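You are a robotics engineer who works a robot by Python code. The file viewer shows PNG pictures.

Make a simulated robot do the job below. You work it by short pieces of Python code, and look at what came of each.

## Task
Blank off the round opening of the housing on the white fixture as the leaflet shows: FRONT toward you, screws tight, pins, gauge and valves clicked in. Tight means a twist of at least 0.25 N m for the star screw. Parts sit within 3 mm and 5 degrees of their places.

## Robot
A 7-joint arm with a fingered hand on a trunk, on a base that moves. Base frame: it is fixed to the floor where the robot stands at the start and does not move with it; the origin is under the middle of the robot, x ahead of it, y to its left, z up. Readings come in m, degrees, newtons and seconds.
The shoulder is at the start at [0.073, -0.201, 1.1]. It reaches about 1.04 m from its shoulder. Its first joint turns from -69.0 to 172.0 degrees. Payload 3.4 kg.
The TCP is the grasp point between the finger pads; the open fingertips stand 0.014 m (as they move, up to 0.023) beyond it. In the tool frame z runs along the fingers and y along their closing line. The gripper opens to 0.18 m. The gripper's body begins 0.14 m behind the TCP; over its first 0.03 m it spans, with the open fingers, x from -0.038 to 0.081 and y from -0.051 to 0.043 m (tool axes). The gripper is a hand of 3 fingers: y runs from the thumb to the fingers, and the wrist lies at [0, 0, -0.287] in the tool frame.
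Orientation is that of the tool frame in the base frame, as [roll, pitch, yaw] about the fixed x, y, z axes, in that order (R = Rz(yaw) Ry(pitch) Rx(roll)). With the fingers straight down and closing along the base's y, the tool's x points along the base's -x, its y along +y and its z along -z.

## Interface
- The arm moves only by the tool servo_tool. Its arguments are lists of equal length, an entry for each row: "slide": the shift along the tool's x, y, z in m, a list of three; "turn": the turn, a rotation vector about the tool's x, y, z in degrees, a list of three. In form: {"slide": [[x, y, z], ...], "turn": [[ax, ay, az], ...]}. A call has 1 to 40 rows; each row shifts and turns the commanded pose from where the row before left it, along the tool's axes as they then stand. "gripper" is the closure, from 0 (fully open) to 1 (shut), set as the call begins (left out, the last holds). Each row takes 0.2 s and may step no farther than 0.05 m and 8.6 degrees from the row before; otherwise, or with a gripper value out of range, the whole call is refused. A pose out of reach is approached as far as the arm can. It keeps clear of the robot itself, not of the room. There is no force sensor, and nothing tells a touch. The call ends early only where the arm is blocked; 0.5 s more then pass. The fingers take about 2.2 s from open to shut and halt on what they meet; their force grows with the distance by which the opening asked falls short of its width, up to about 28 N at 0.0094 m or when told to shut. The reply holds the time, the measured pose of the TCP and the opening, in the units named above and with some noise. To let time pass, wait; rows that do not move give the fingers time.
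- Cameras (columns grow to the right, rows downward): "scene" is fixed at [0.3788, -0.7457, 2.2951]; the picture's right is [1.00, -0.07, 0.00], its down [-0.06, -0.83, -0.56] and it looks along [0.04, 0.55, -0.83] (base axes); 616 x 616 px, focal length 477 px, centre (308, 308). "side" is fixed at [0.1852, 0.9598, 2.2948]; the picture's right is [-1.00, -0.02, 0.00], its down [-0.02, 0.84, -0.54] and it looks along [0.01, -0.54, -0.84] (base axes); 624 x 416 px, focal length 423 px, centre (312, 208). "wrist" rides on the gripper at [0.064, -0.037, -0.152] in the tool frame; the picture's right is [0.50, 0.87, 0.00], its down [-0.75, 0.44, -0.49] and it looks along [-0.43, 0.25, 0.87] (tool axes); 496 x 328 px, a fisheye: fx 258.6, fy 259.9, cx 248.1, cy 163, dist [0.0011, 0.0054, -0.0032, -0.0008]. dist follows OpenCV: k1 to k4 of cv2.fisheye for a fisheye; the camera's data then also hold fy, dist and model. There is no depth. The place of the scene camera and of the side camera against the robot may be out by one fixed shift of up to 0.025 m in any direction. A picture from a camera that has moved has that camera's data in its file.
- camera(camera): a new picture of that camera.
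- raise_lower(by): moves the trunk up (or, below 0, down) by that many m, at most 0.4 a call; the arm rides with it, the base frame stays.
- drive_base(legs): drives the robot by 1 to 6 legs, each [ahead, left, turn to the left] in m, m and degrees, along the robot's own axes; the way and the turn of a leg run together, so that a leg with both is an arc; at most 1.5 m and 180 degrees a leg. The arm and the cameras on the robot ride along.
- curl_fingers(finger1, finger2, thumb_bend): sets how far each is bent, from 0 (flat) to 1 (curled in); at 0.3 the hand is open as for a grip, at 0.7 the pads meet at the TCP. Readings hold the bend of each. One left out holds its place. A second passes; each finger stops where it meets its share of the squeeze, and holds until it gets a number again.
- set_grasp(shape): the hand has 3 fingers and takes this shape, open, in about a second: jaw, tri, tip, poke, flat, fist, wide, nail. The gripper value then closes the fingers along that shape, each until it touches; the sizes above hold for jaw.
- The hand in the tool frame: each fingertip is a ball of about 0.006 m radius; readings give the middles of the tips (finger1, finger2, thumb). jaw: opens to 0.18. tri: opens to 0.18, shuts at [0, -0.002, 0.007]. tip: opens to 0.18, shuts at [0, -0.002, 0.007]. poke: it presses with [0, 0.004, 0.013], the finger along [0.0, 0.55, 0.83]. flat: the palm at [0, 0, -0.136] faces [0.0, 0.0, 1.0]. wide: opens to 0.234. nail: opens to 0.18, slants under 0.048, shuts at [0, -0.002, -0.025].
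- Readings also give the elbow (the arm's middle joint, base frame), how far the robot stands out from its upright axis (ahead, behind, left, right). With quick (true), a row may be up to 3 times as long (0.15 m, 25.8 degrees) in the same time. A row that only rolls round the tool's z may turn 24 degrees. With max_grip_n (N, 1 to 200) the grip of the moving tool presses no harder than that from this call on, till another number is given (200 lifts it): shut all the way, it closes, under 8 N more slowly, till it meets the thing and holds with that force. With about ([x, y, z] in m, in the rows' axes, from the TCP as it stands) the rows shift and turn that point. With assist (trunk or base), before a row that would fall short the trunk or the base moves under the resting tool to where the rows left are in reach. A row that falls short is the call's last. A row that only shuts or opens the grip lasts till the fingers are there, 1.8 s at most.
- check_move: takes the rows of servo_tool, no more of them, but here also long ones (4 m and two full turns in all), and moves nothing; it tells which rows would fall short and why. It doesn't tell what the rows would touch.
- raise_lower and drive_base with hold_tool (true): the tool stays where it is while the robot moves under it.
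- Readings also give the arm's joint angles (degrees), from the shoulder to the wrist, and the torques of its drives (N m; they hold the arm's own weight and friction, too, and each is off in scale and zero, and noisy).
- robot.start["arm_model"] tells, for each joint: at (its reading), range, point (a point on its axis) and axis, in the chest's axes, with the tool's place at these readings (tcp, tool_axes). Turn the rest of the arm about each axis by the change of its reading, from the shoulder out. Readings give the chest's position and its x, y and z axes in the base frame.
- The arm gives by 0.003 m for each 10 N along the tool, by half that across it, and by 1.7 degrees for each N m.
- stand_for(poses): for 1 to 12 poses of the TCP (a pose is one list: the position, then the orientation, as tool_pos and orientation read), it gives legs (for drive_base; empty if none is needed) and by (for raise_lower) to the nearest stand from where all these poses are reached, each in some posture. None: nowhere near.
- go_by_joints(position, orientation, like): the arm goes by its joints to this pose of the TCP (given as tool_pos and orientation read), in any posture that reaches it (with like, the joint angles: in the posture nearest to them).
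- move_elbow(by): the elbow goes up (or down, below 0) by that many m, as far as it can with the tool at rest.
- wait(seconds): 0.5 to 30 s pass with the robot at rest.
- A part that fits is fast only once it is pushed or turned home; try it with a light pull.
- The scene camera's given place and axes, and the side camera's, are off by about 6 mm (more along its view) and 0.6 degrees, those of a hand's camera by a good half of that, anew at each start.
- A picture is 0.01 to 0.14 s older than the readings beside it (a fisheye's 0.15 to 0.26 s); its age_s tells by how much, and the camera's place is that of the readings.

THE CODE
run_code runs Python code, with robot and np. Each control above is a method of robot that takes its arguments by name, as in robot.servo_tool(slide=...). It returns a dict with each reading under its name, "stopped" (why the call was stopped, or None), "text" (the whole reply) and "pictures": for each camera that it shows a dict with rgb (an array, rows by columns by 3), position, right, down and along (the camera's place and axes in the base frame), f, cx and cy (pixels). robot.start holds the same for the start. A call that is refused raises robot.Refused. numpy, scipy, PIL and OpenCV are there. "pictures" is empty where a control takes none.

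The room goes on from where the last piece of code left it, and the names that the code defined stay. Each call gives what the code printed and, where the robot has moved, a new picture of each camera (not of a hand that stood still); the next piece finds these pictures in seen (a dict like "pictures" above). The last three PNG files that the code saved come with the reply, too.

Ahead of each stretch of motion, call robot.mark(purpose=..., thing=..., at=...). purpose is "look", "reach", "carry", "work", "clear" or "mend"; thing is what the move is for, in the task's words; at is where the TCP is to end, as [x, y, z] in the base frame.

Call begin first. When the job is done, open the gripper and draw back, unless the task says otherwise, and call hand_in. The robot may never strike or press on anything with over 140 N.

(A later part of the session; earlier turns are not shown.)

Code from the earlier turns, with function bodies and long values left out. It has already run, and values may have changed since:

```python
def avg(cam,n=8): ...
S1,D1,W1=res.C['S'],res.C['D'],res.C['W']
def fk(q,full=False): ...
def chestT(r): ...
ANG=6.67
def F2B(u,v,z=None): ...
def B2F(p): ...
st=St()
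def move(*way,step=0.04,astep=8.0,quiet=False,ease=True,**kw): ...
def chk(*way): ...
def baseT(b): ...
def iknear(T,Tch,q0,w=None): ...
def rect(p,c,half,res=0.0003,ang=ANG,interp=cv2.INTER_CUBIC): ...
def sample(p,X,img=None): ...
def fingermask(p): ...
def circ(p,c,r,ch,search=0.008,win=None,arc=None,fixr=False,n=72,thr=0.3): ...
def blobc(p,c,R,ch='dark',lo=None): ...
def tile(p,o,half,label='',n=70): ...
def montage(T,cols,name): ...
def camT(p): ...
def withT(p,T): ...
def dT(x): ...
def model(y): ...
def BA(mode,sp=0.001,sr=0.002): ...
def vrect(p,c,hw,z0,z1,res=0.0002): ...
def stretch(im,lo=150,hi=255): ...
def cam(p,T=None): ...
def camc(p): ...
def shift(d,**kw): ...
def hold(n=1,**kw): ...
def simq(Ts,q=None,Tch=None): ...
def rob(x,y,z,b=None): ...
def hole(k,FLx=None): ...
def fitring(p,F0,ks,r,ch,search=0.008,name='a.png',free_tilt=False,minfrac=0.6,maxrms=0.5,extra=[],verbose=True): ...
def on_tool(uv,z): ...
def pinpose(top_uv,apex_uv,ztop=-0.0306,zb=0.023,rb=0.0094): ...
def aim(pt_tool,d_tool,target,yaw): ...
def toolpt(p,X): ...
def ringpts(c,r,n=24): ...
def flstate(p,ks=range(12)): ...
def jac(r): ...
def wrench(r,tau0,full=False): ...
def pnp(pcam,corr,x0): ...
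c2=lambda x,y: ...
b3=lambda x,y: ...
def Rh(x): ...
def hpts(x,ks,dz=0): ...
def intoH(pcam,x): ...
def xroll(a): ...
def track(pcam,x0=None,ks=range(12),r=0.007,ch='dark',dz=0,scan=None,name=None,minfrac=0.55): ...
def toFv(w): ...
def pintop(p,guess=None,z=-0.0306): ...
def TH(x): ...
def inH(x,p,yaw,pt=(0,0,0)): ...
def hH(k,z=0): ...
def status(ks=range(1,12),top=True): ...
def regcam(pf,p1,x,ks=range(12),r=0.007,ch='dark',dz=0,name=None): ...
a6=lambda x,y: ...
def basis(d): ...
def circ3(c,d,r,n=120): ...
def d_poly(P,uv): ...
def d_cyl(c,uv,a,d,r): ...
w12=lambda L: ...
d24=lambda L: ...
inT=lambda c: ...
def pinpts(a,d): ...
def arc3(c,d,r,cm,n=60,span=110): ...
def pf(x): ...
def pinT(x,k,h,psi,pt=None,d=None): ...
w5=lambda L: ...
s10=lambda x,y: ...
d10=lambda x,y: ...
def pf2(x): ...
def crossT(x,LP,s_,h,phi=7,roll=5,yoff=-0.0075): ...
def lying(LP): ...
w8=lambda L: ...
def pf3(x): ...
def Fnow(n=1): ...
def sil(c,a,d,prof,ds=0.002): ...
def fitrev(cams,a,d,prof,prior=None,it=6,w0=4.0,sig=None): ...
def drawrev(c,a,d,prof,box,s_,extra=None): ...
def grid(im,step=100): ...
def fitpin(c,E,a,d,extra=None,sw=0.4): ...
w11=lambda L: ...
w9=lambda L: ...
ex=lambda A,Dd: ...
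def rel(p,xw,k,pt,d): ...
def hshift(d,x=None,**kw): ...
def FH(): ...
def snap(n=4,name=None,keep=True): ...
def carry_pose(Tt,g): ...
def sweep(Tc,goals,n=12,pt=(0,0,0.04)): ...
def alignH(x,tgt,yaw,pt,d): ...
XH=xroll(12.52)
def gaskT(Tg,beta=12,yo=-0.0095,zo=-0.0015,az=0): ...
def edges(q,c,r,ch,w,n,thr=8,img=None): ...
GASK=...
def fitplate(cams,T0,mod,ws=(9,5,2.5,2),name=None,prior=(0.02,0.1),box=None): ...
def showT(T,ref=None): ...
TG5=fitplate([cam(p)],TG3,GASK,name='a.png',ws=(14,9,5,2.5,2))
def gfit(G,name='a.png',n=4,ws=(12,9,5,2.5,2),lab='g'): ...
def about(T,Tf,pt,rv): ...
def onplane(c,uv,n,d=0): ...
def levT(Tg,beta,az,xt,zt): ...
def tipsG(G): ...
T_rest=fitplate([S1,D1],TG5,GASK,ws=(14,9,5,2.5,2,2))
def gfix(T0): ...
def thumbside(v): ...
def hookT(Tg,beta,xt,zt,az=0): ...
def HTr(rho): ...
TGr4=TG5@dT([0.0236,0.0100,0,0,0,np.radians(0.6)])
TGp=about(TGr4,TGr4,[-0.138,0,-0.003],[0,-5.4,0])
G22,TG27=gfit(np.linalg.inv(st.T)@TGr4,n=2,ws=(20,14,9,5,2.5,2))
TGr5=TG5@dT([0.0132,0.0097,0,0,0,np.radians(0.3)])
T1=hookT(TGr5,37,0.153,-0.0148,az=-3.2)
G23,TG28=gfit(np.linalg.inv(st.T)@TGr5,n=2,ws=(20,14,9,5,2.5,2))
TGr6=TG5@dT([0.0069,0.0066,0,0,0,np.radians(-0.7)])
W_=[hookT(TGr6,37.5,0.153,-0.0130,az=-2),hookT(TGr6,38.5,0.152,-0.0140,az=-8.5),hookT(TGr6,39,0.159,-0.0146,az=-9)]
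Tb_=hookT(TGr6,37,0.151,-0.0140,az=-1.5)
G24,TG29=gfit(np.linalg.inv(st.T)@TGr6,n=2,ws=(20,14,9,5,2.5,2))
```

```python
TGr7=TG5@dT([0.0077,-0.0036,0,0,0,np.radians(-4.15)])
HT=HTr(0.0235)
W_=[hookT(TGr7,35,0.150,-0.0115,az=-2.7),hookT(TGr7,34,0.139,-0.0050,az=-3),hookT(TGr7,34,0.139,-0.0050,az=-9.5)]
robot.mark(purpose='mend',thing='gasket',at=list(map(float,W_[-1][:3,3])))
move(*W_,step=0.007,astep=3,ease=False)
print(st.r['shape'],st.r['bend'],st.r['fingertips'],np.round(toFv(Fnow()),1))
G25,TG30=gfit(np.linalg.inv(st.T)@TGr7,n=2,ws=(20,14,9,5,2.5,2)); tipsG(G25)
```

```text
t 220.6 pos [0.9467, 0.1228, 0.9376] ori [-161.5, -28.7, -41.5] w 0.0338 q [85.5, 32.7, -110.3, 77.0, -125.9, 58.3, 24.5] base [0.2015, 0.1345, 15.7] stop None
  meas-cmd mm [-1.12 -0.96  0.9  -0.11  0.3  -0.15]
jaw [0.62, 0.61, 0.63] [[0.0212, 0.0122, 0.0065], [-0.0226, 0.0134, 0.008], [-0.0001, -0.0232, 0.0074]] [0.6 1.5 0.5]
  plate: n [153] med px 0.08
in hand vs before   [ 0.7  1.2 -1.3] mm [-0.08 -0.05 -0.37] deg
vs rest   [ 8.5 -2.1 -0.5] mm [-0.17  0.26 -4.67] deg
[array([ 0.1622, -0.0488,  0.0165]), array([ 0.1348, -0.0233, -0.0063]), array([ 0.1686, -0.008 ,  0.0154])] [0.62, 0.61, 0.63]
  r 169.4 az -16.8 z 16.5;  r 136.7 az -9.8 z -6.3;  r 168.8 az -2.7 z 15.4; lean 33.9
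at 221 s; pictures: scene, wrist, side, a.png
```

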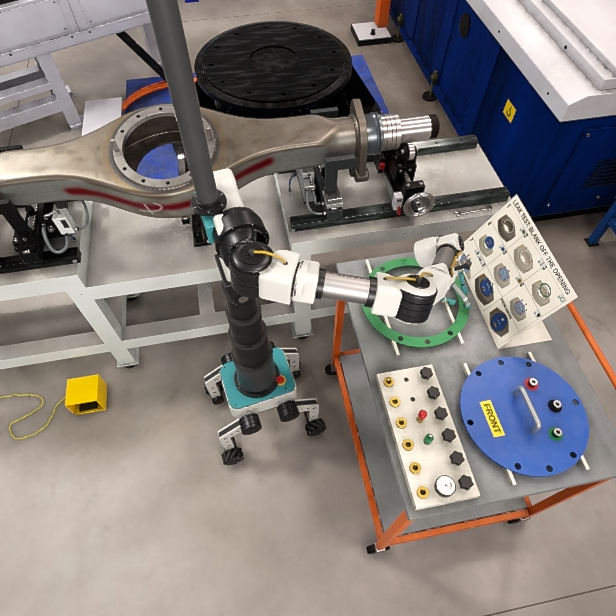

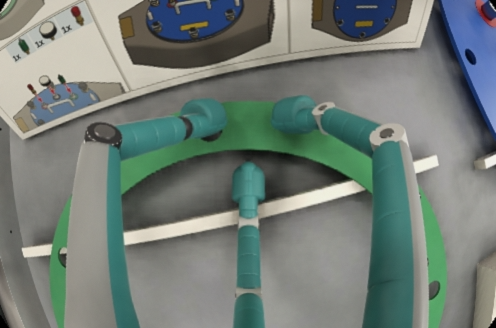

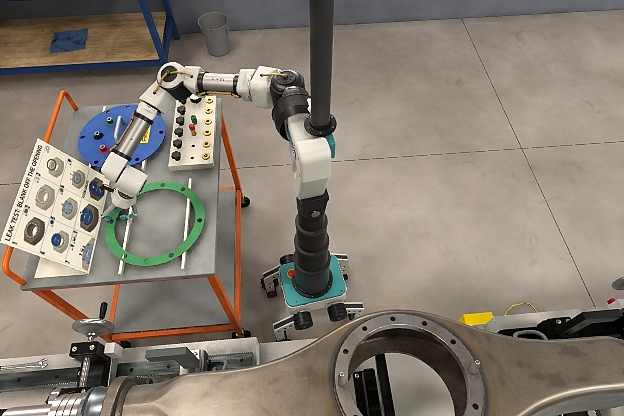

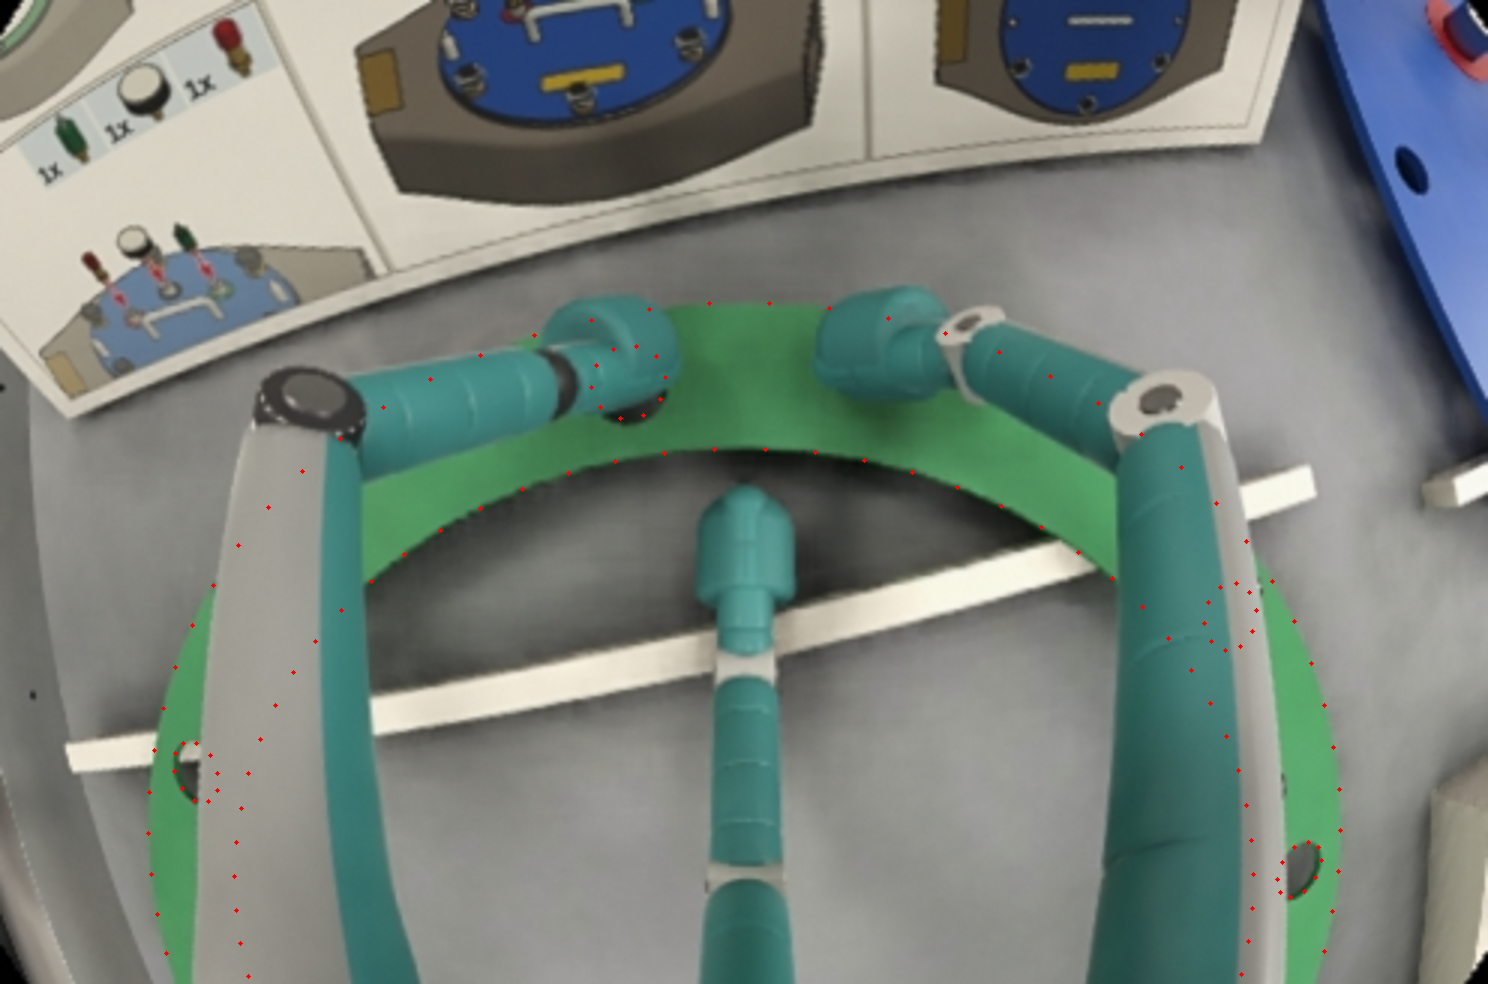

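```python
HT=HTr(0.025); AZ=-11.5
TGr8=TG30.copy(); TGr8[:3,:3]=(TG5@dT([0,0,0,0,0,np.radians(-4.67)]))[:3,:3]
Ta_=TGr8@dT([0,0,0,0,0,np.radians(4.67)])
TGp=about(TGr8,Ta_,[-0.1235,0,-0.003],[0,-7.3,0])
W_=[hookT(TGr8,34,0.144,-0.0095,az=AZ),hookT(TGr8,34,0.1585,-0.0150,az=AZ),hookT(TGp,51,0.166,-0.0135,az=AZ)]
print(np.round(simq(W_),1)); t=chk(*W_)
if 'every row' in t:
    robot.mark(purpose='mend',thing='gasket',at=list(map(float,W_[-1][:3,3])))
    move(*W_,step=0.007,astep=3,ease=False)
    print(st.r['shape'],st.r['bend'],st.r['fingertips'])
    G26,TG31=gfit(np.linalg.inv(st.T)@TGp,n=2,ws=(20,14,9,5,2.5,2)); tipsG(G26)
```

```text
[[  84.8   31.9 -110.1   74.9 -126.1   58.6   25.8    0.     0.6   -0.9    1.3]
 [  83.9   31.1 -109.8   71.1 -125.1   56.8   23.4    0.     0.6   -0.9    1.3]
 [  82.1   32.  -111.6   89.4 -160.1   71.7   51.8    0.     0.6   -0.9    1.3]]
every row is in reach
fingertips at the last pose, as now bent (base frame): [[0.974, 0.091, 0.975], [0.958, 0.116, 0.944], [0.98, 0.132, 0.976]]
t 223.6 pos [0.9641, 0.1141, 0.969] ori [-139.2, -45.3, -57.9] w 0.0337 q [84.9, 31.2, -115.3, 89.5, -158.2, 70.8, 54.2] base [0.2015, 0.1345, 15.7] stop None
  meas-cmd mm [-0.83 -0.47 -0.65  0.25  0.17  0.06]
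jaw [0.62, 0.62, 0.63] [[0.0212, 0.0122, 0.0065], [-0.0205, 0.012, 0.0068], [-0.0001, -0.0232, 0.0074]]
  plate: n [210] med px 0.29
in hand vs before   [ 7.6 -3.3 -4. ] mm [-0.54 -0.52  0.44] deg
vs rest   [14.8 -6.  12.7] mm [-0.02 -7.64 -4.21] deg
[array([ 0.1731, -0.0566,  0.0177]), array([ 0.1553, -0.0312, -0.0101]), array([ 0.1819, -0.0163,  0.0168])] [0.62, 0.62, 0.63]
  r 182.2 az -18.1 z 17.7;  r 158.4 az -11.4 z -10.1;  r 182.6 az -5.1 z 16.8; lean 50.4
at 224 s; pictures: scene, wrist, side, a.png
```

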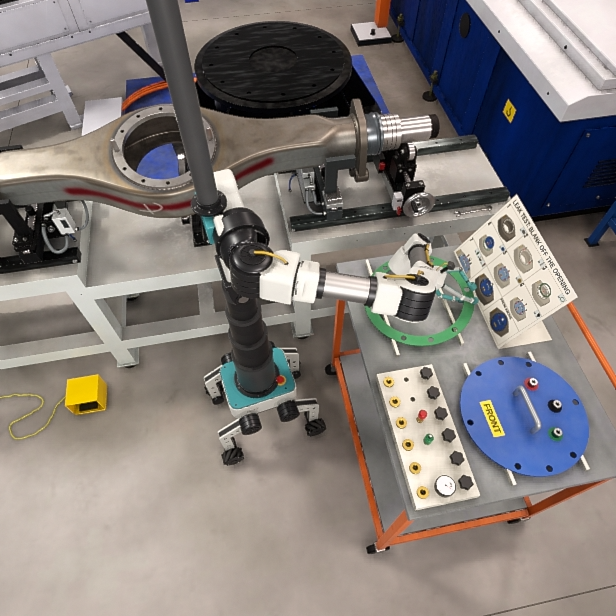

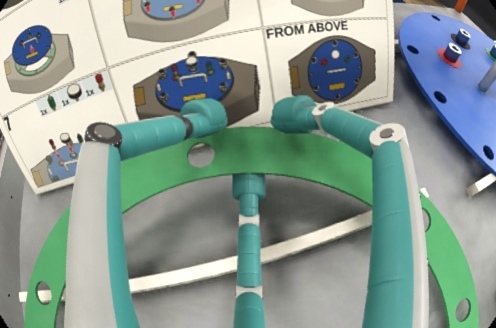

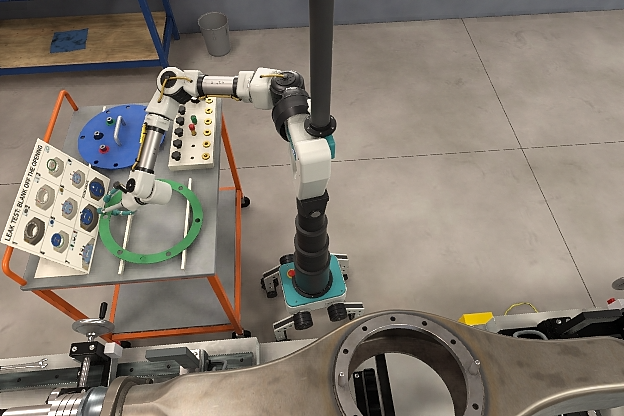

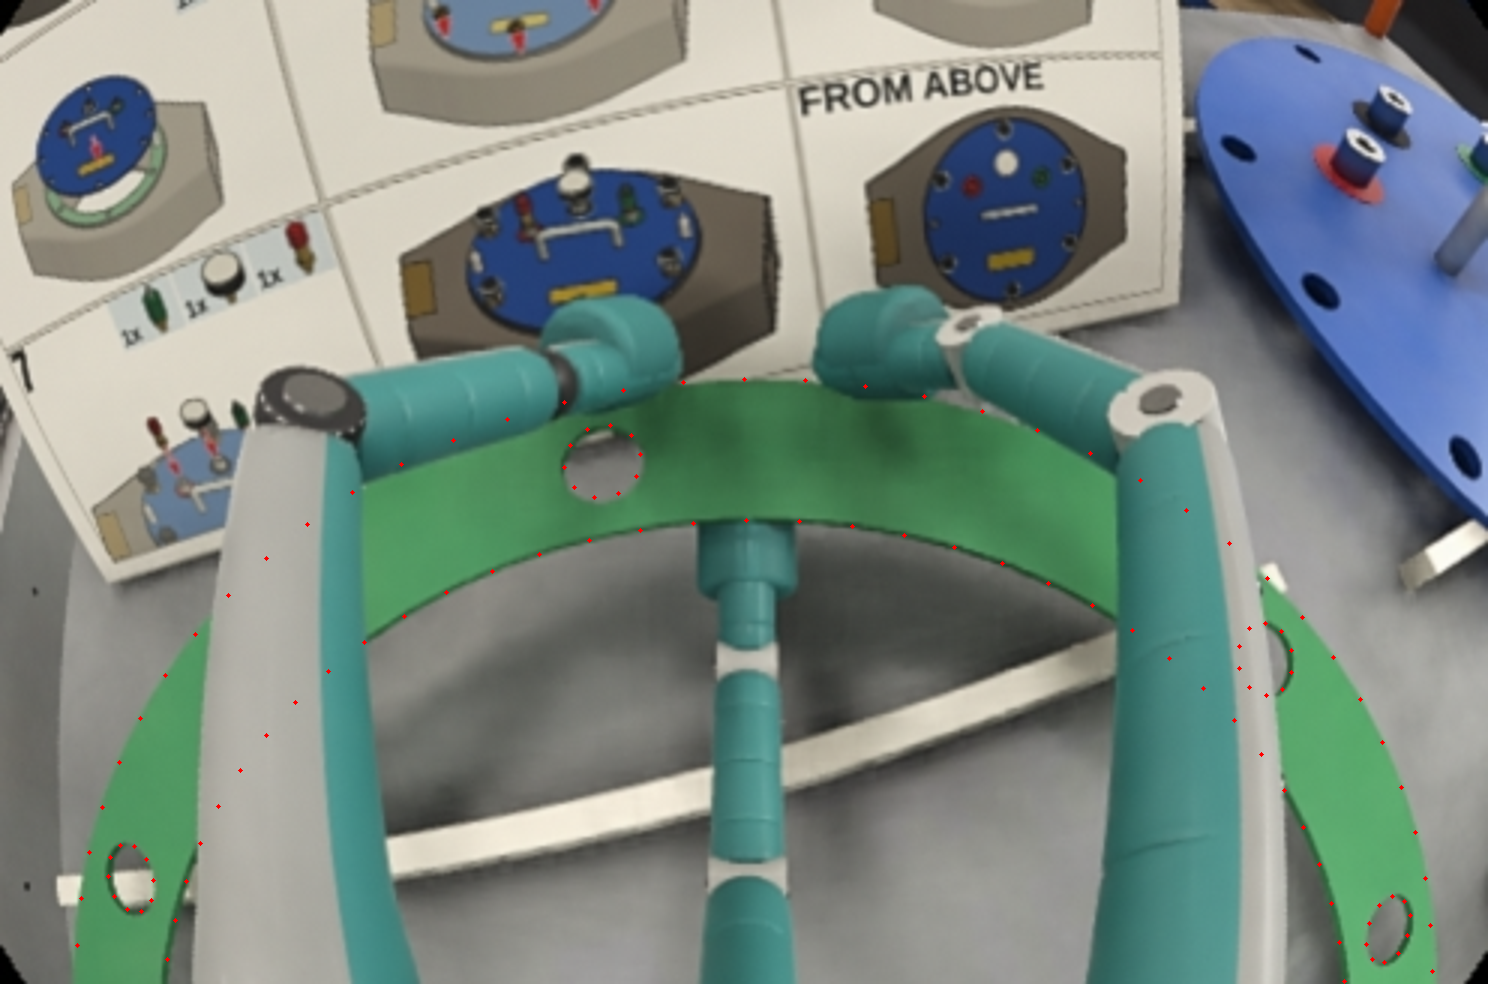

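```python
robot.mark(purpose='mend',thing='gasket',at=list(map(float,st.T[:3,3])))
hold(4,gripper=0.945,max_grip_n=14)
print(st.r['shape'],st.r['bend'],st.r['fingertips'])
G27,TG32=gfit(G26@dT([0.005,0,0.006,0,0,0]),n=1,ws=(24,20,14,9,5,2.5,2)); tipsG(G27)
def gfix(T0):
    ps=avg('scene',6); pd=avg('side',6); fx=[withT(ps,camT(S1)),withT(pd,camT(D1))]
    T=fitplate(fx,T0,GASK,ws=(14,9,5,2.5,2,2)); showT(T,T_rest); D=np.linalg.inv(T_rest)@T
    P=circ3(np.zeros(3),np.array([0,0,1.]),0.168,720)@D[:3,:3].T+D[:3,3]; k=np.abs(P[:,0]+0.115)<0.001; print('height over near rail mm',np.round(P[k,2]*1000,1)); return T
TFx=gfix(TG32)
```

```text
t 225.9 pos [0.9641, 0.1141, 0.9686] ori [-139.0, -45.5, -58.2] w 0.0126 q [84.8, 31.1, -115.3, 89.6, -158.5, 70.9, 54.4] base [0.2015, 0.1344, 15.7] stop None
  meas-cmd mm [-0.83 -0.47 -1.05  0.15 -0.05 -0.1 ]
jaw [0.71, 0.67, 0.68] [[0.0036, 0.0006, 0.0032], [-0.0111, 0.0071, 0.0074], [0.0002, -0.005, 0.0046]]
  plate: n [215] med px 0.27
in hand vs before   [-2.2 -0.2 -1.1] mm [-0.21 -0.86  0.  ] deg
vs rest   [17.1 -6.  17.3] mm [-0.39 -8.71 -4.37] deg
[array([ 0.166 , -0.0363,  0.0051]), array([ 0.1593, -0.033 , -0.0097]), array([ 0.1683, -0.0301,  0.0042])] [0.71, 0.67, 0.68]
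  r 169.9 az -12.3 z 5.1;  r 162.7 az -11.7 z -9.7;  r 171.0 az -10.1 z 4.2; lean 49.5
  plate: n [198, 251] med px 0.11
   [ 18.1 -10.   18.5] mm [ 0.22 -8.06 -3.85] deg
height over near rail mm [-0.4 -0.5 -0.4 -0.3 -0.2]
at 226 s; pictures: scene, wrist, side, a.png
```

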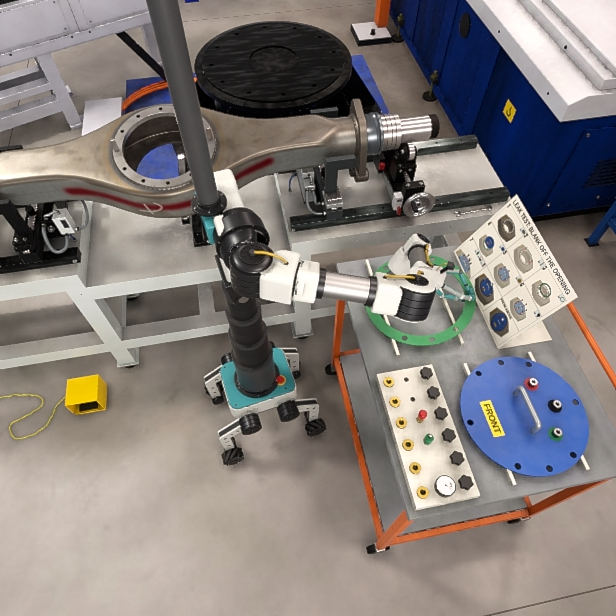

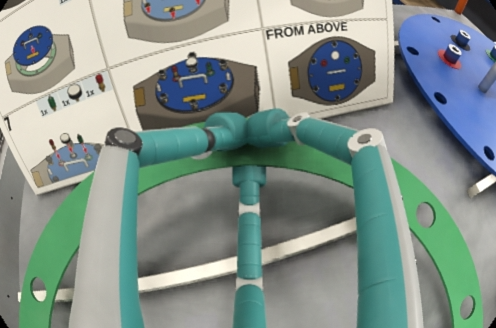

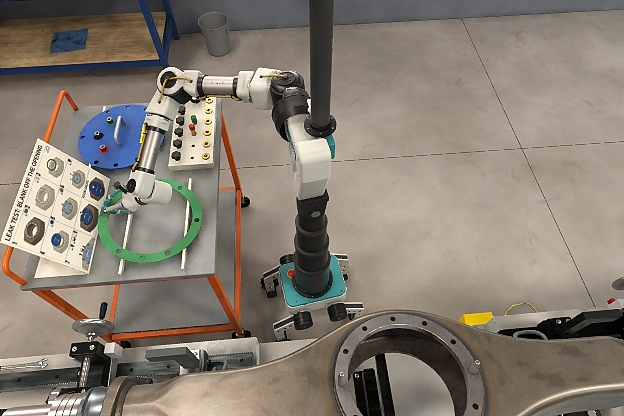

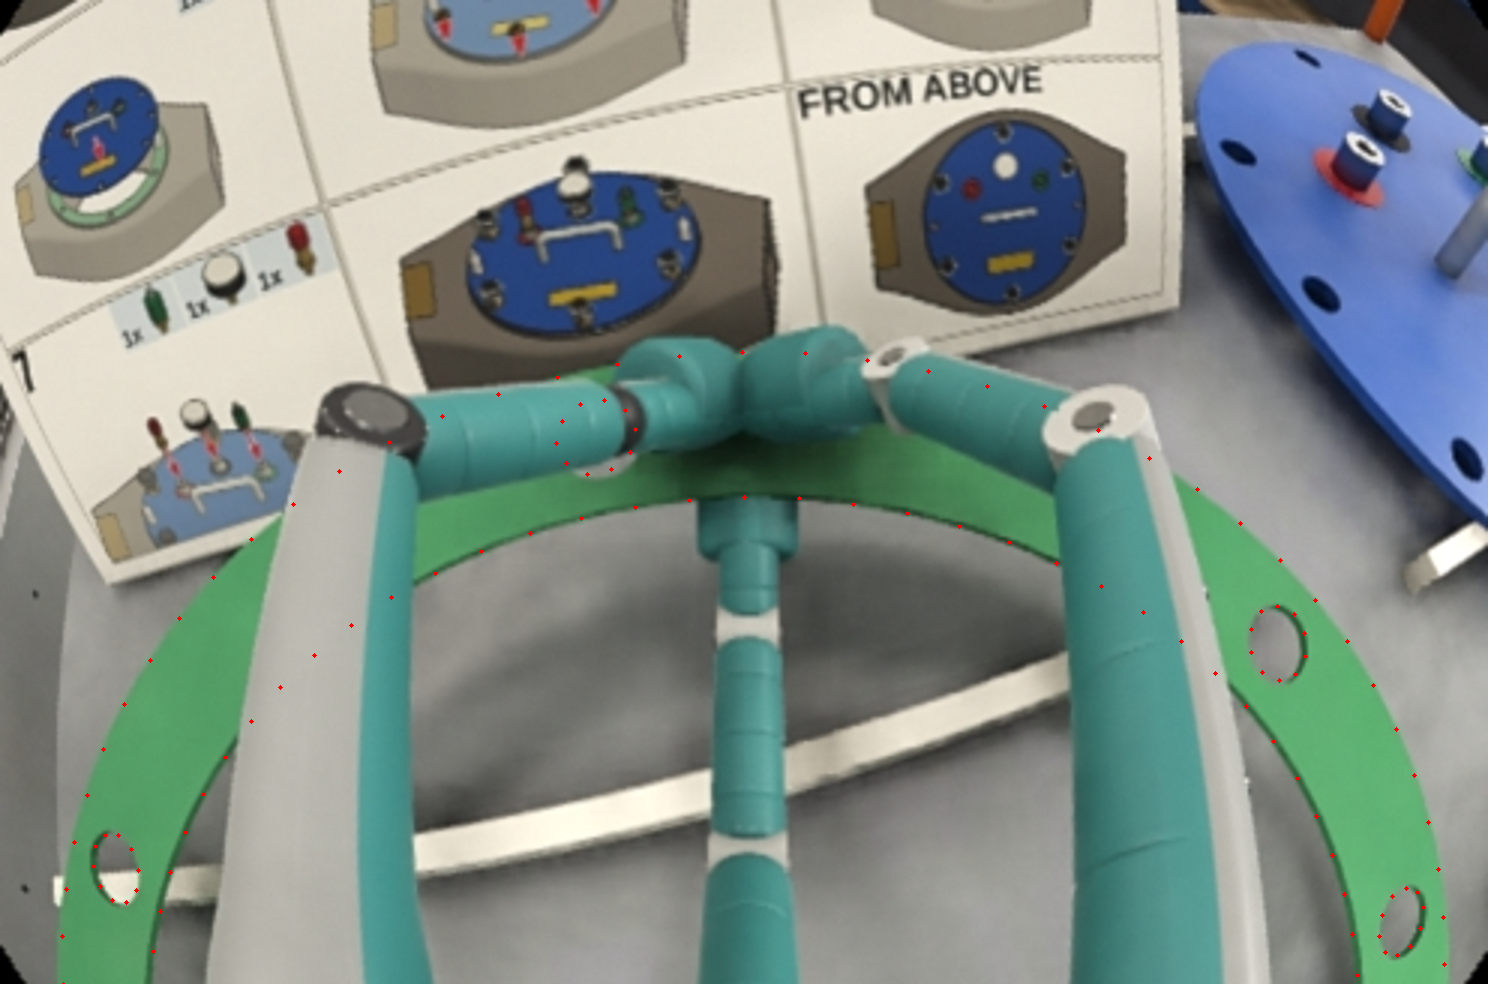

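```python
robot.mark(purpose='carry',thing='gasket',at=list(map(float,st.T[:3,3]+[0,0,0.025])))
shift([0,0,0.025],step=0.009)
print(st.r['shape'],st.r['bend'],st.r['fingertips'])
G28,TG33=gfit(G27,n=1,ws=(24,20,14,9,5,2.5,2)); tipsG(G28)
TFx=gfix(TG33)
```

```text
t 227.2 pos [0.9654, 0.1148, 0.9935] ori [-138.9, -45.7, -58.2] w 0.0135 q [86.7, 32.1, -114.9, 91.4, -157.1, 71.7, 53.2] base [0.2015, 0.1345, 15.7] stop None
  meas-cmd mm [ 0.47  0.23 -1.15  0.02 -0.22 -0.03]
jaw [0.71, 0.67, 0.68] [[0.004, 0.002, 0.0029], [-0.0111, 0.0071, 0.0074], [0.0005, -0.0057, 0.0036]]
  plate: n [211] med px 0.24
in hand vs before   [  0.4  -1.1 -12.3] mm [ 0.28 -4.24  0.37] deg
vs rest   [19.4 -7.4 29.7] mm [ -0.44 -13.1   -3.88] deg
[array([ 0.1654, -0.0375,  0.0053]), array([ 0.1585, -0.033 , -0.009 ]), array([ 0.1683, -0.0295,  0.0053])] [0.71, 0.67, 0.68]
  r 169.6 az -12.8 z 5.3;  r 161.9 az -11.8 z -9.0;  r 170.8 az -10.0 z 5.3; lean 45.4
  plate: n [197, 240] med px 0.11
   [ 20.3 -11.2  29.9] mm [  0.34 -12.7   -3.23] deg
height over near rail mm [-0.6 -0.8 -0.8 -0.6]
at 227 s; pictures: scene, wrist, side, a.png
```

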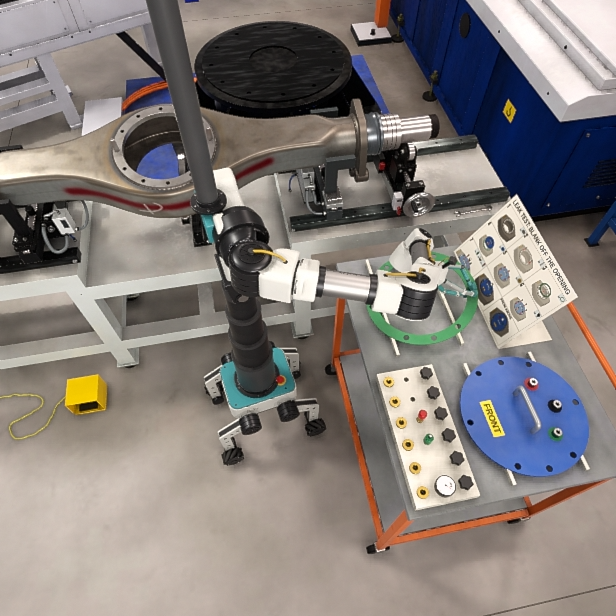

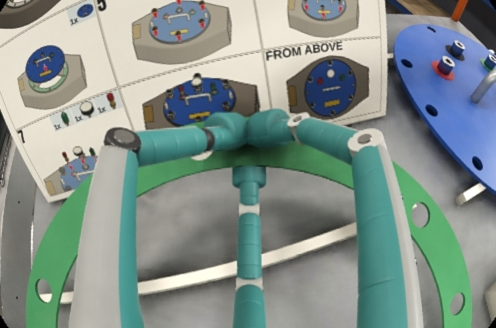

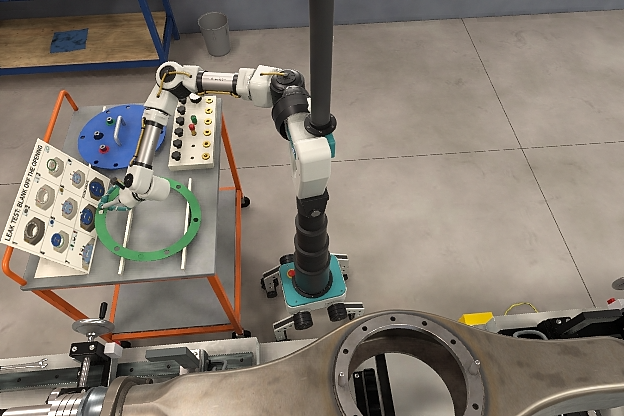

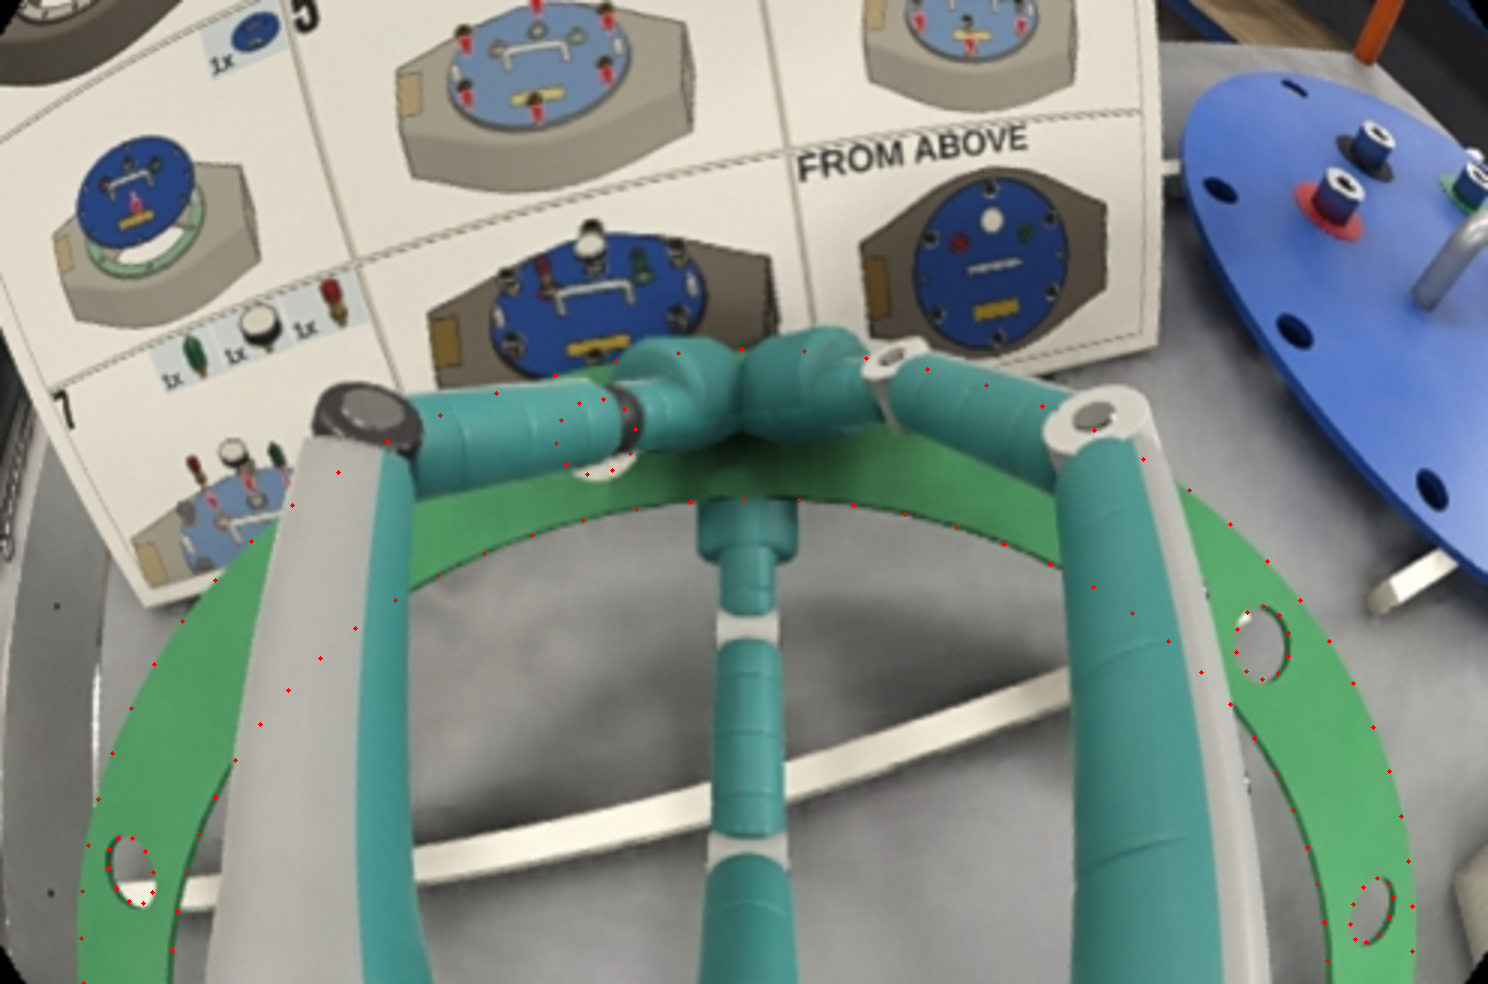

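```python
hold(4,gripper=1.0,max_grip_n=24)
print(st.r['shape'],st.r['bend'],st.r['fingertips'])
G29,TG34=gfit(G28,n=1,ws=(24,20,14,9,5,2.5,2)); tipsG(G29)
TFx=gfix(TG34)
```

```text
t 228.2 pos [0.9659, 0.1137, 0.9945] ori [-138.8, -45.6, -58.0] w 0.0135 q [86.7, 32.0, -114.9, 91.4, -157.0, 71.8, 53.2] base [0.2015, 0.1344, 15.7] stop None
  meas-cmd mm [ 0.97 -0.87 -0.15  0.14 -0.22  0.25]
jaw [0.71, 0.67, 0.68] [[0.0038, 0.0004, 0.0033], [-0.0097, 0.0067, 0.0074], [-0.0001, -0.0042, 0.0033]]
  plate: n [212] med px 0.24
in hand vs before   [-0.5 -2.   1.3] mm [-2.02  0.76  0.62] deg
vs rest   [ 18.3 -10.1  30.9] mm [ -2.35 -12.3   -3.24] deg
[array([ 0.1665, -0.0362,  0.0051]), array([ 0.1596, -0.0329, -0.0083]), array([ 0.1671, -0.0302,  0.0045])] [0.71, 0.67, 0.68]
  r 170.4 az -12.3 z 5.1;  r 163.0 az -11.7 z -8.3;  r 169.8 az -10.2 z 4.5; lean 45.7
  plate: n [192, 249] med px 0.11
   [ 19.7 -12.4  32. ] mm [ -1.98 -11.8   -2.98] deg
height over near rail mm [ 0.2  0.1 -0.   7.7  7.9  8.1]
at 228 s; pictures: scene, wrist, side, a.png
```

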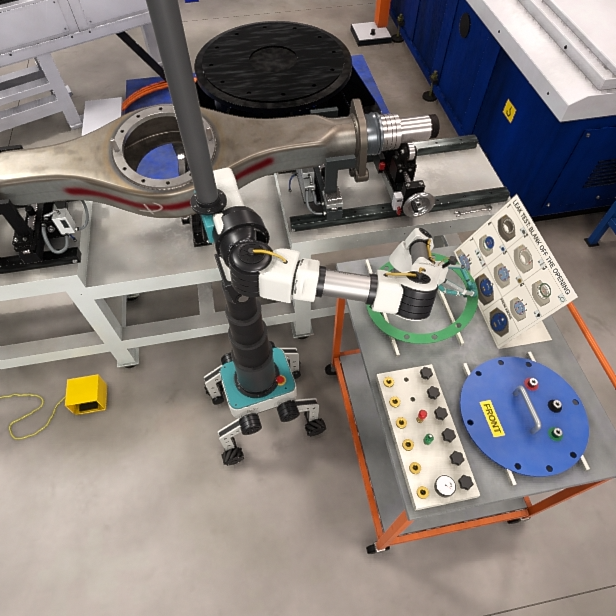

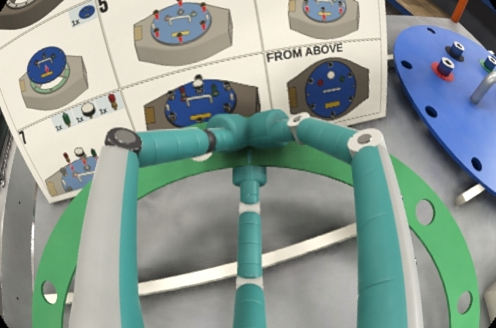

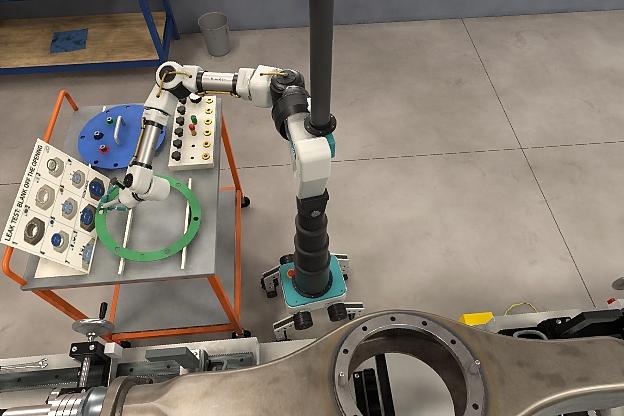

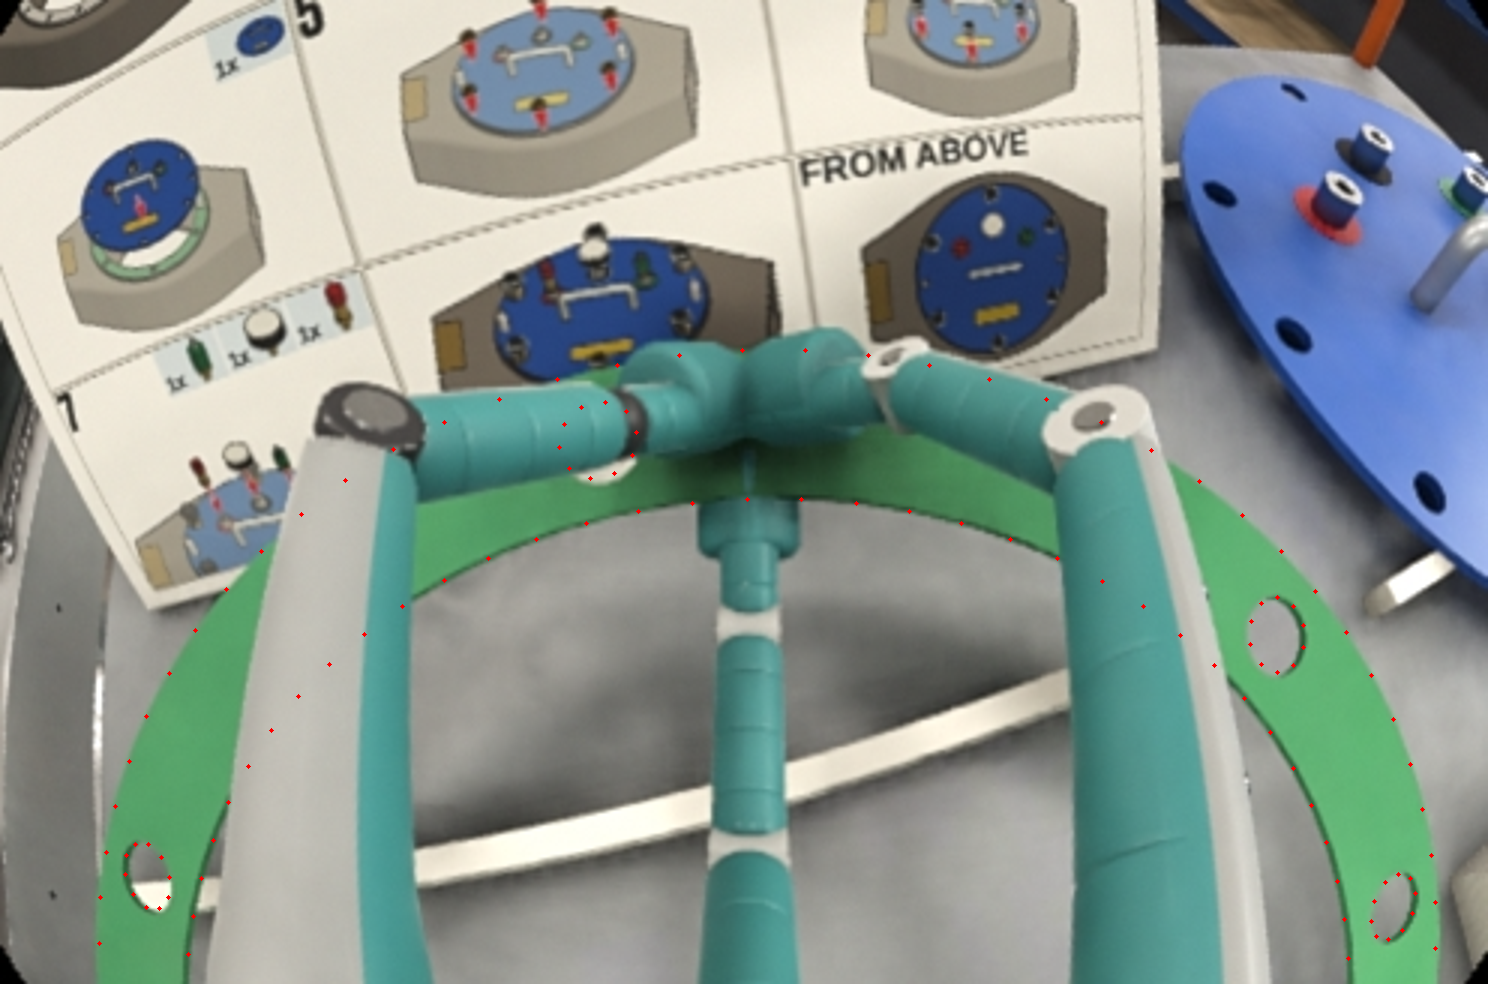

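```python
robot.mark(purpose='carry',thing='gasket',at=list(map(float,st.T[:3,3]+[0,0,0.025])))
shift([0,0,0.025],step=0.009)
print(st.r['shape'],st.r['bend'],st.r['fingertips'])
G30,TG35=gfit(G29,n=1,ws=(24,20,14,9,5,2.5,2)); tipsG(G30)
TFx=gfix(TG35)
print(st.r['joint torques'])
```

```text
t 229.4 pos [0.9646, 0.1143, 1.0196] ori [-138.8, -45.6, -58.2] w 0.0135 q [89.0, 33.4, -114.1, 93.8, -155.2, 72.9, 51.4] base [0.2015, 0.1345, 15.7] stop None
  meas-cmd mm [-0.33 -0.27 -0.05  0.14 -0.22  0.05]
jaw [0.71, 0.68, 0.68] [[0.0038, 0.0004, 0.0033], [-0.0097, 0.0067, 0.0074], [-0.0001, -0.0042, 0.0033]]
  plate: n [212] med px 0.24
in hand vs before   [-0.  -0.8 -0.9] mm [-0.44 -0.21  0.18] deg
vs rest   [ 18.6 -10.2  55. ] mm [ -2.83 -12.49  -3.3 ] deg
[array([ 0.1664, -0.036 ,  0.0052]), array([ 0.1595, -0.0326, -0.0082]), array([ 0.167 , -0.03  ,  0.0046])] [0.71, 0.68, 0.68]
  r 170.3 az -12.2 z 5.2;  r 162.8 az -11.6 z -8.2;  r 169.7 az -10.2 z 4.6; lean 45.4
  plate: n [193, 246] med px 0.11
   [ 18.7 -14.3  57.3] mm [ -2.4  -11.6   -2.71] deg
height over near rail mm [25.5 25.3 34.5 34.7 34.9]
[28.26, -0.49, 10.49, -0.52, -0.28, 0.24, 0.0]
at 229 s; pictures: scene, wrist, side, a.png
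```

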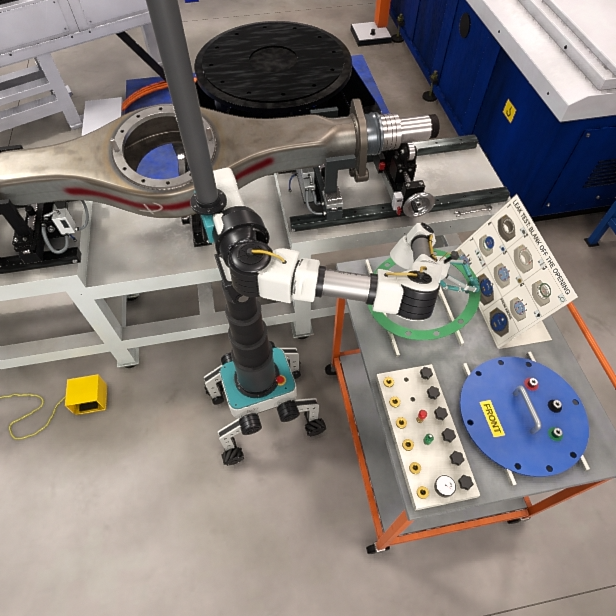

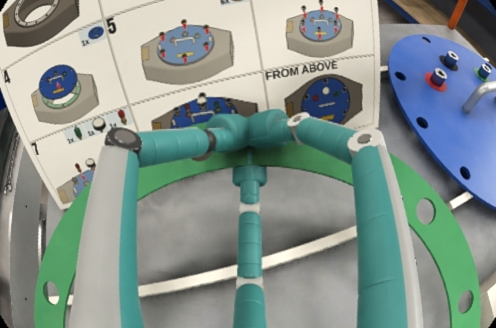

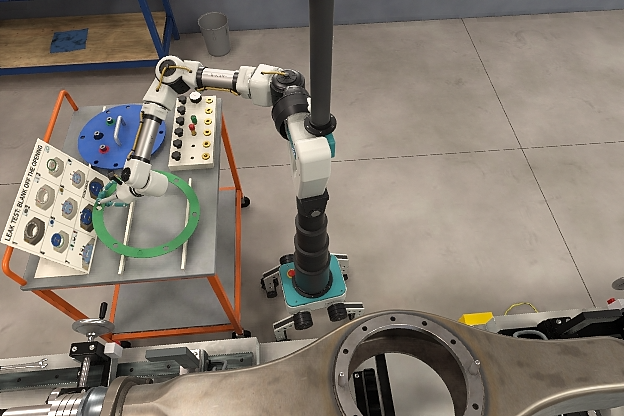

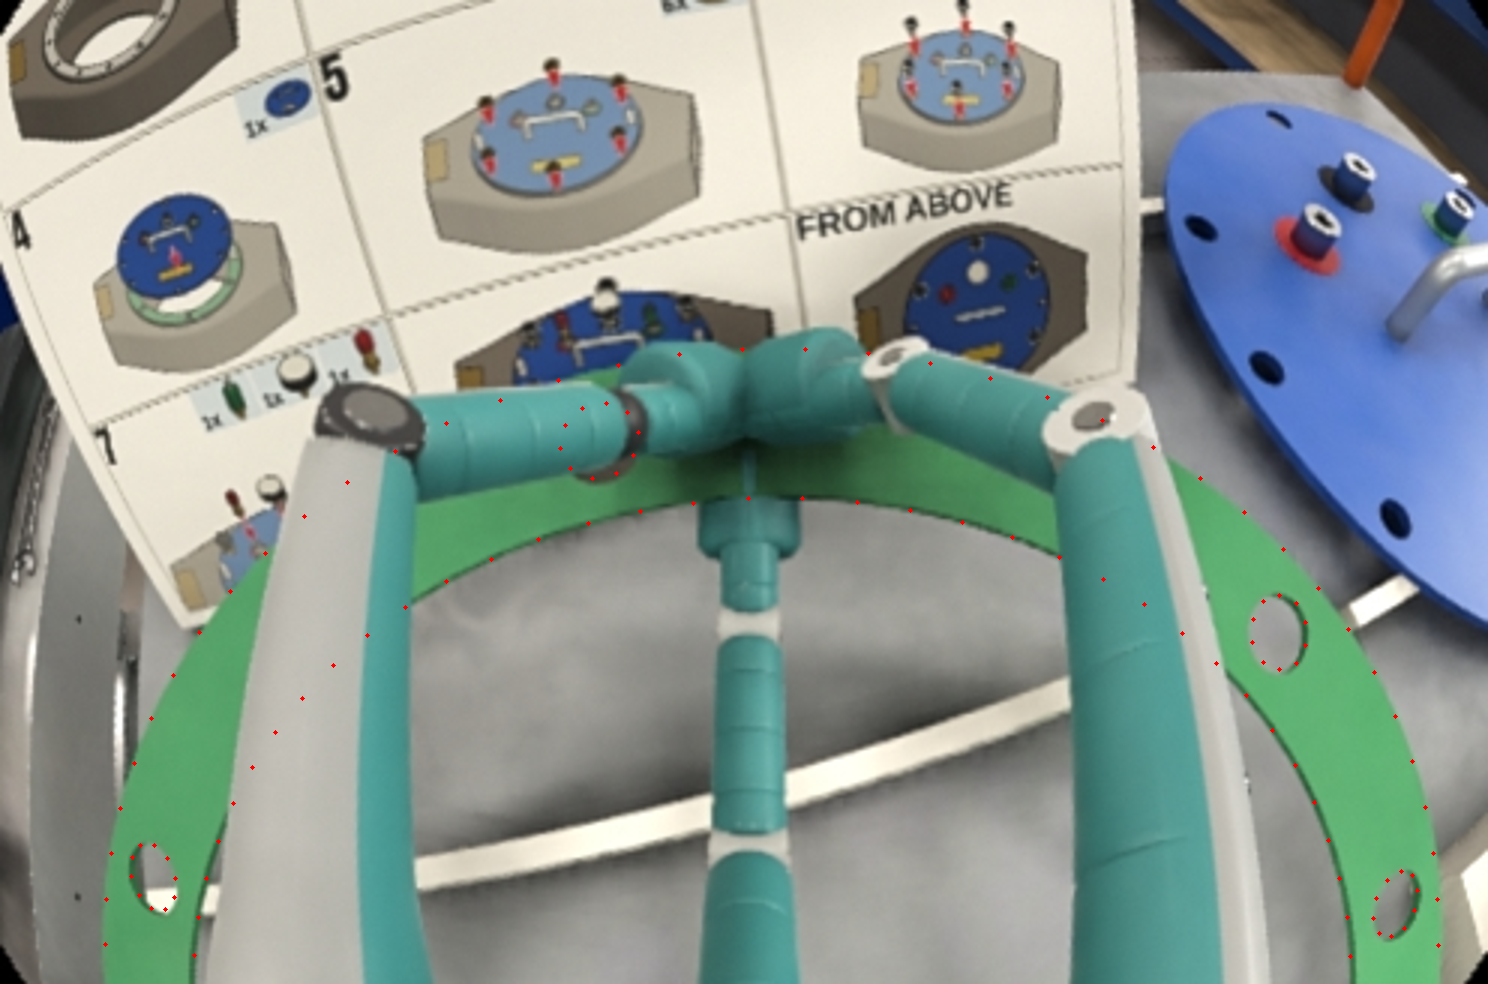

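```python
def chest_for(g): return baseT(np.r_[F2B(g[0],g[1]),g[2]+ANG])@np.linalg.inv(baseT(st.r['robot x, y, heading']))@chestT(st.r)
def gT(hz,G,x=None): return TH(XH if x is None else x)@dT([0,0,0.003+hz,0,0,np.pi/2])@np.linalg.inv(G)
for g in [(-0.13,-0.66,100),(-0.10,-0.70,95),(-0.2,-0.70,90),(-0.2,-0.72,80),(-0.16,-0.72,88)]:
    for hz in (0.13,0.012):
        Tch=chest_for(g); qq,e=iknear(gT(hz,G30),Tch,st.r['joint angles']); P_=fk(qq,True)[1]; print(g,hz,np.round(qq),round(e,2),'elbow',np.round(B2F((Tch@np.r_[P_[3],1])[:3]),2),'wrist',np.round(B2F((Tch@np.r_[P_[5],1])[:3]),2))
GF=(-0.16,-0.72,88)
Tc_=carry_pose(gT(0.13,G30),GF); print(np.round(B2F(Tc_[:3,3]),3),np.round(B2F(st.T[:3,3]),3)); showT(Tc_,st.T)
for goals in ([GF],[(0.05,-0.73,40),GF]):
    print(np.round(sweep(Tc_@G30,goals,n=8,pt=(0,0,0)),2))
```

```text
(-0.13, -0.66, 100) 0.13 [ 114.   52. -101.   98. -128.   73.   17.] 0.0 elbow [ 0.3  -0.32  1.5 ] wrist [-0.   -0.12  1.49]
(-0.13, -0.66, 100) 0.012 [ 107.   49. -108.   96. -137.   65.   27.] 0.0 elbow [ 0.28 -0.3   1.46] wrist [-0.   -0.1   1.37]
(-0.1, -0.7, 95) 0.13 [ 110.   38.  -99.   85. -127.   69.   15.] 0.0 elbow [ 0.28 -0.34  1.5 ] wrist [-0.   -0.12  1.49]
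(-0.1, -0.7, 95) 0.012 [ 103.   35. -105.   82. -135.   61.   23.] 0.0 elbow [ 0.26 -0.32  1.46] wrist [-0.   -0.1   1.37]
(-0.2, -0.7, 90) 0.13 [ 110.   43.  -99.   83. -124.   60.    6.] 0.0 elbow [ 0.24 -0.39  1.49] wrist [-0.   -0.12  1.49]
(-0.2, -0.7, 90) 0.012 [ 103.   39. -107.   79. -132.   51.   16.] 0.0 elbow [ 0.22 -0.37  1.46] wrist [-0.   -0.1   1.37]
(-0.2, -0.72, 80) 0.13 [ 105.   27.  -94.   69. -122.   56.   -2.] 0.0 elbow [ 0.2  -0.42  1.48] wrist [-0.   -0.12  1.49]
(-0.2, -0.72, 80) 0.012 [  98.   23. -101.   64. -128.   47.    6.] 0.0 elbow [ 0.18 -0.4   1.44] wrist [-0.   -0.1   1.37]
(-0.16, -0.72, 88) 0.13 [ 107.   34.  -97.   76. -124.   61.    6.] 0.0 elbow [ 0.24 -0.39  1.49] wrist [-0.   -0.12  1.49]
(-0.16, -0.72, 88) 0.012 [ 100.   30. -104.   72. -131.   52.   14.] 0.0 elbow [ 0.22 -0.37  1.45] wrist [-0.   -0.1   1.37]
[ 1.052 -0.662  1.335] [ 0.951 -0.737  1.02 ]
   [ 207.9 -248.9  -99.4] mm [10.88 -7.68 -5.57] deg
[[ 0.84 -0.52  1.29 -0.28  0.48 -0.19]
 [ 0.77 -0.4   1.29 -0.25  0.45 -0.26]
 [ 0.67 -0.29  1.29 -0.24  0.42 -0.32]
 [ 0.56 -0.19  1.29 -0.24  0.37 -0.37]
 [ 0.43 -0.12  1.29 -0.27  0.31 -0.4 ]
 [ 0.29 -0.07  1.29 -0.31  0.25 -0.43]
 [ 0.15 -0.04  1.29 -0.37  0.18 -0.43]
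 [ 0.   -0.04  1.29 -0.45  0.1  -0.42]]
[[ 0.87 -0.62  1.29 -0.33  0.49 -0.15]
 [ 0.85 -0.58  1.29 -0.33  0.48 -0.18]
 [ 0.82 -0.55  1.29 -0.32  0.47 -0.21]
 [ 0.79 -0.51  1.29 -0.33  0.46 -0.24]
 [ 0.76 -0.48  1.29 -0.33  0.45 -0.26]
 [ 0.73 -0.45  1.29 -0.34  0.44 -0.28]
 [ 0.7  -0.42  1.29 -0.35  0.43 -0.3 ]
 [ 0.66 -0.4   1.29 -0.36  0.42 -0.32]
 [ 0.6  -0.33  1.29 -0.35  0.39 -0.35]
 [ 0.53 -0.26  1.29 -0.35  0.36 -0.37]
 [ 0.45 -0.2   1.29 -0.35  0.33 -0.39]
 [ 0.37 -0.15  1.29 -0.35  0.29 -0.4 ]
 [ 0.28 -0.11  1.29 -0.37  0.25 -0.41]
 [ 0.19 -0.08  1.29 -0.39  0.2  -0.42]
 [ 0.1  -0.06  1.29 -0.41  0.16 -0.42]
 [ 0.   -0.04  1.29 -0.45  0.1  -0.42]]
at 229 s; pictures: none, as the robot has not moved
```

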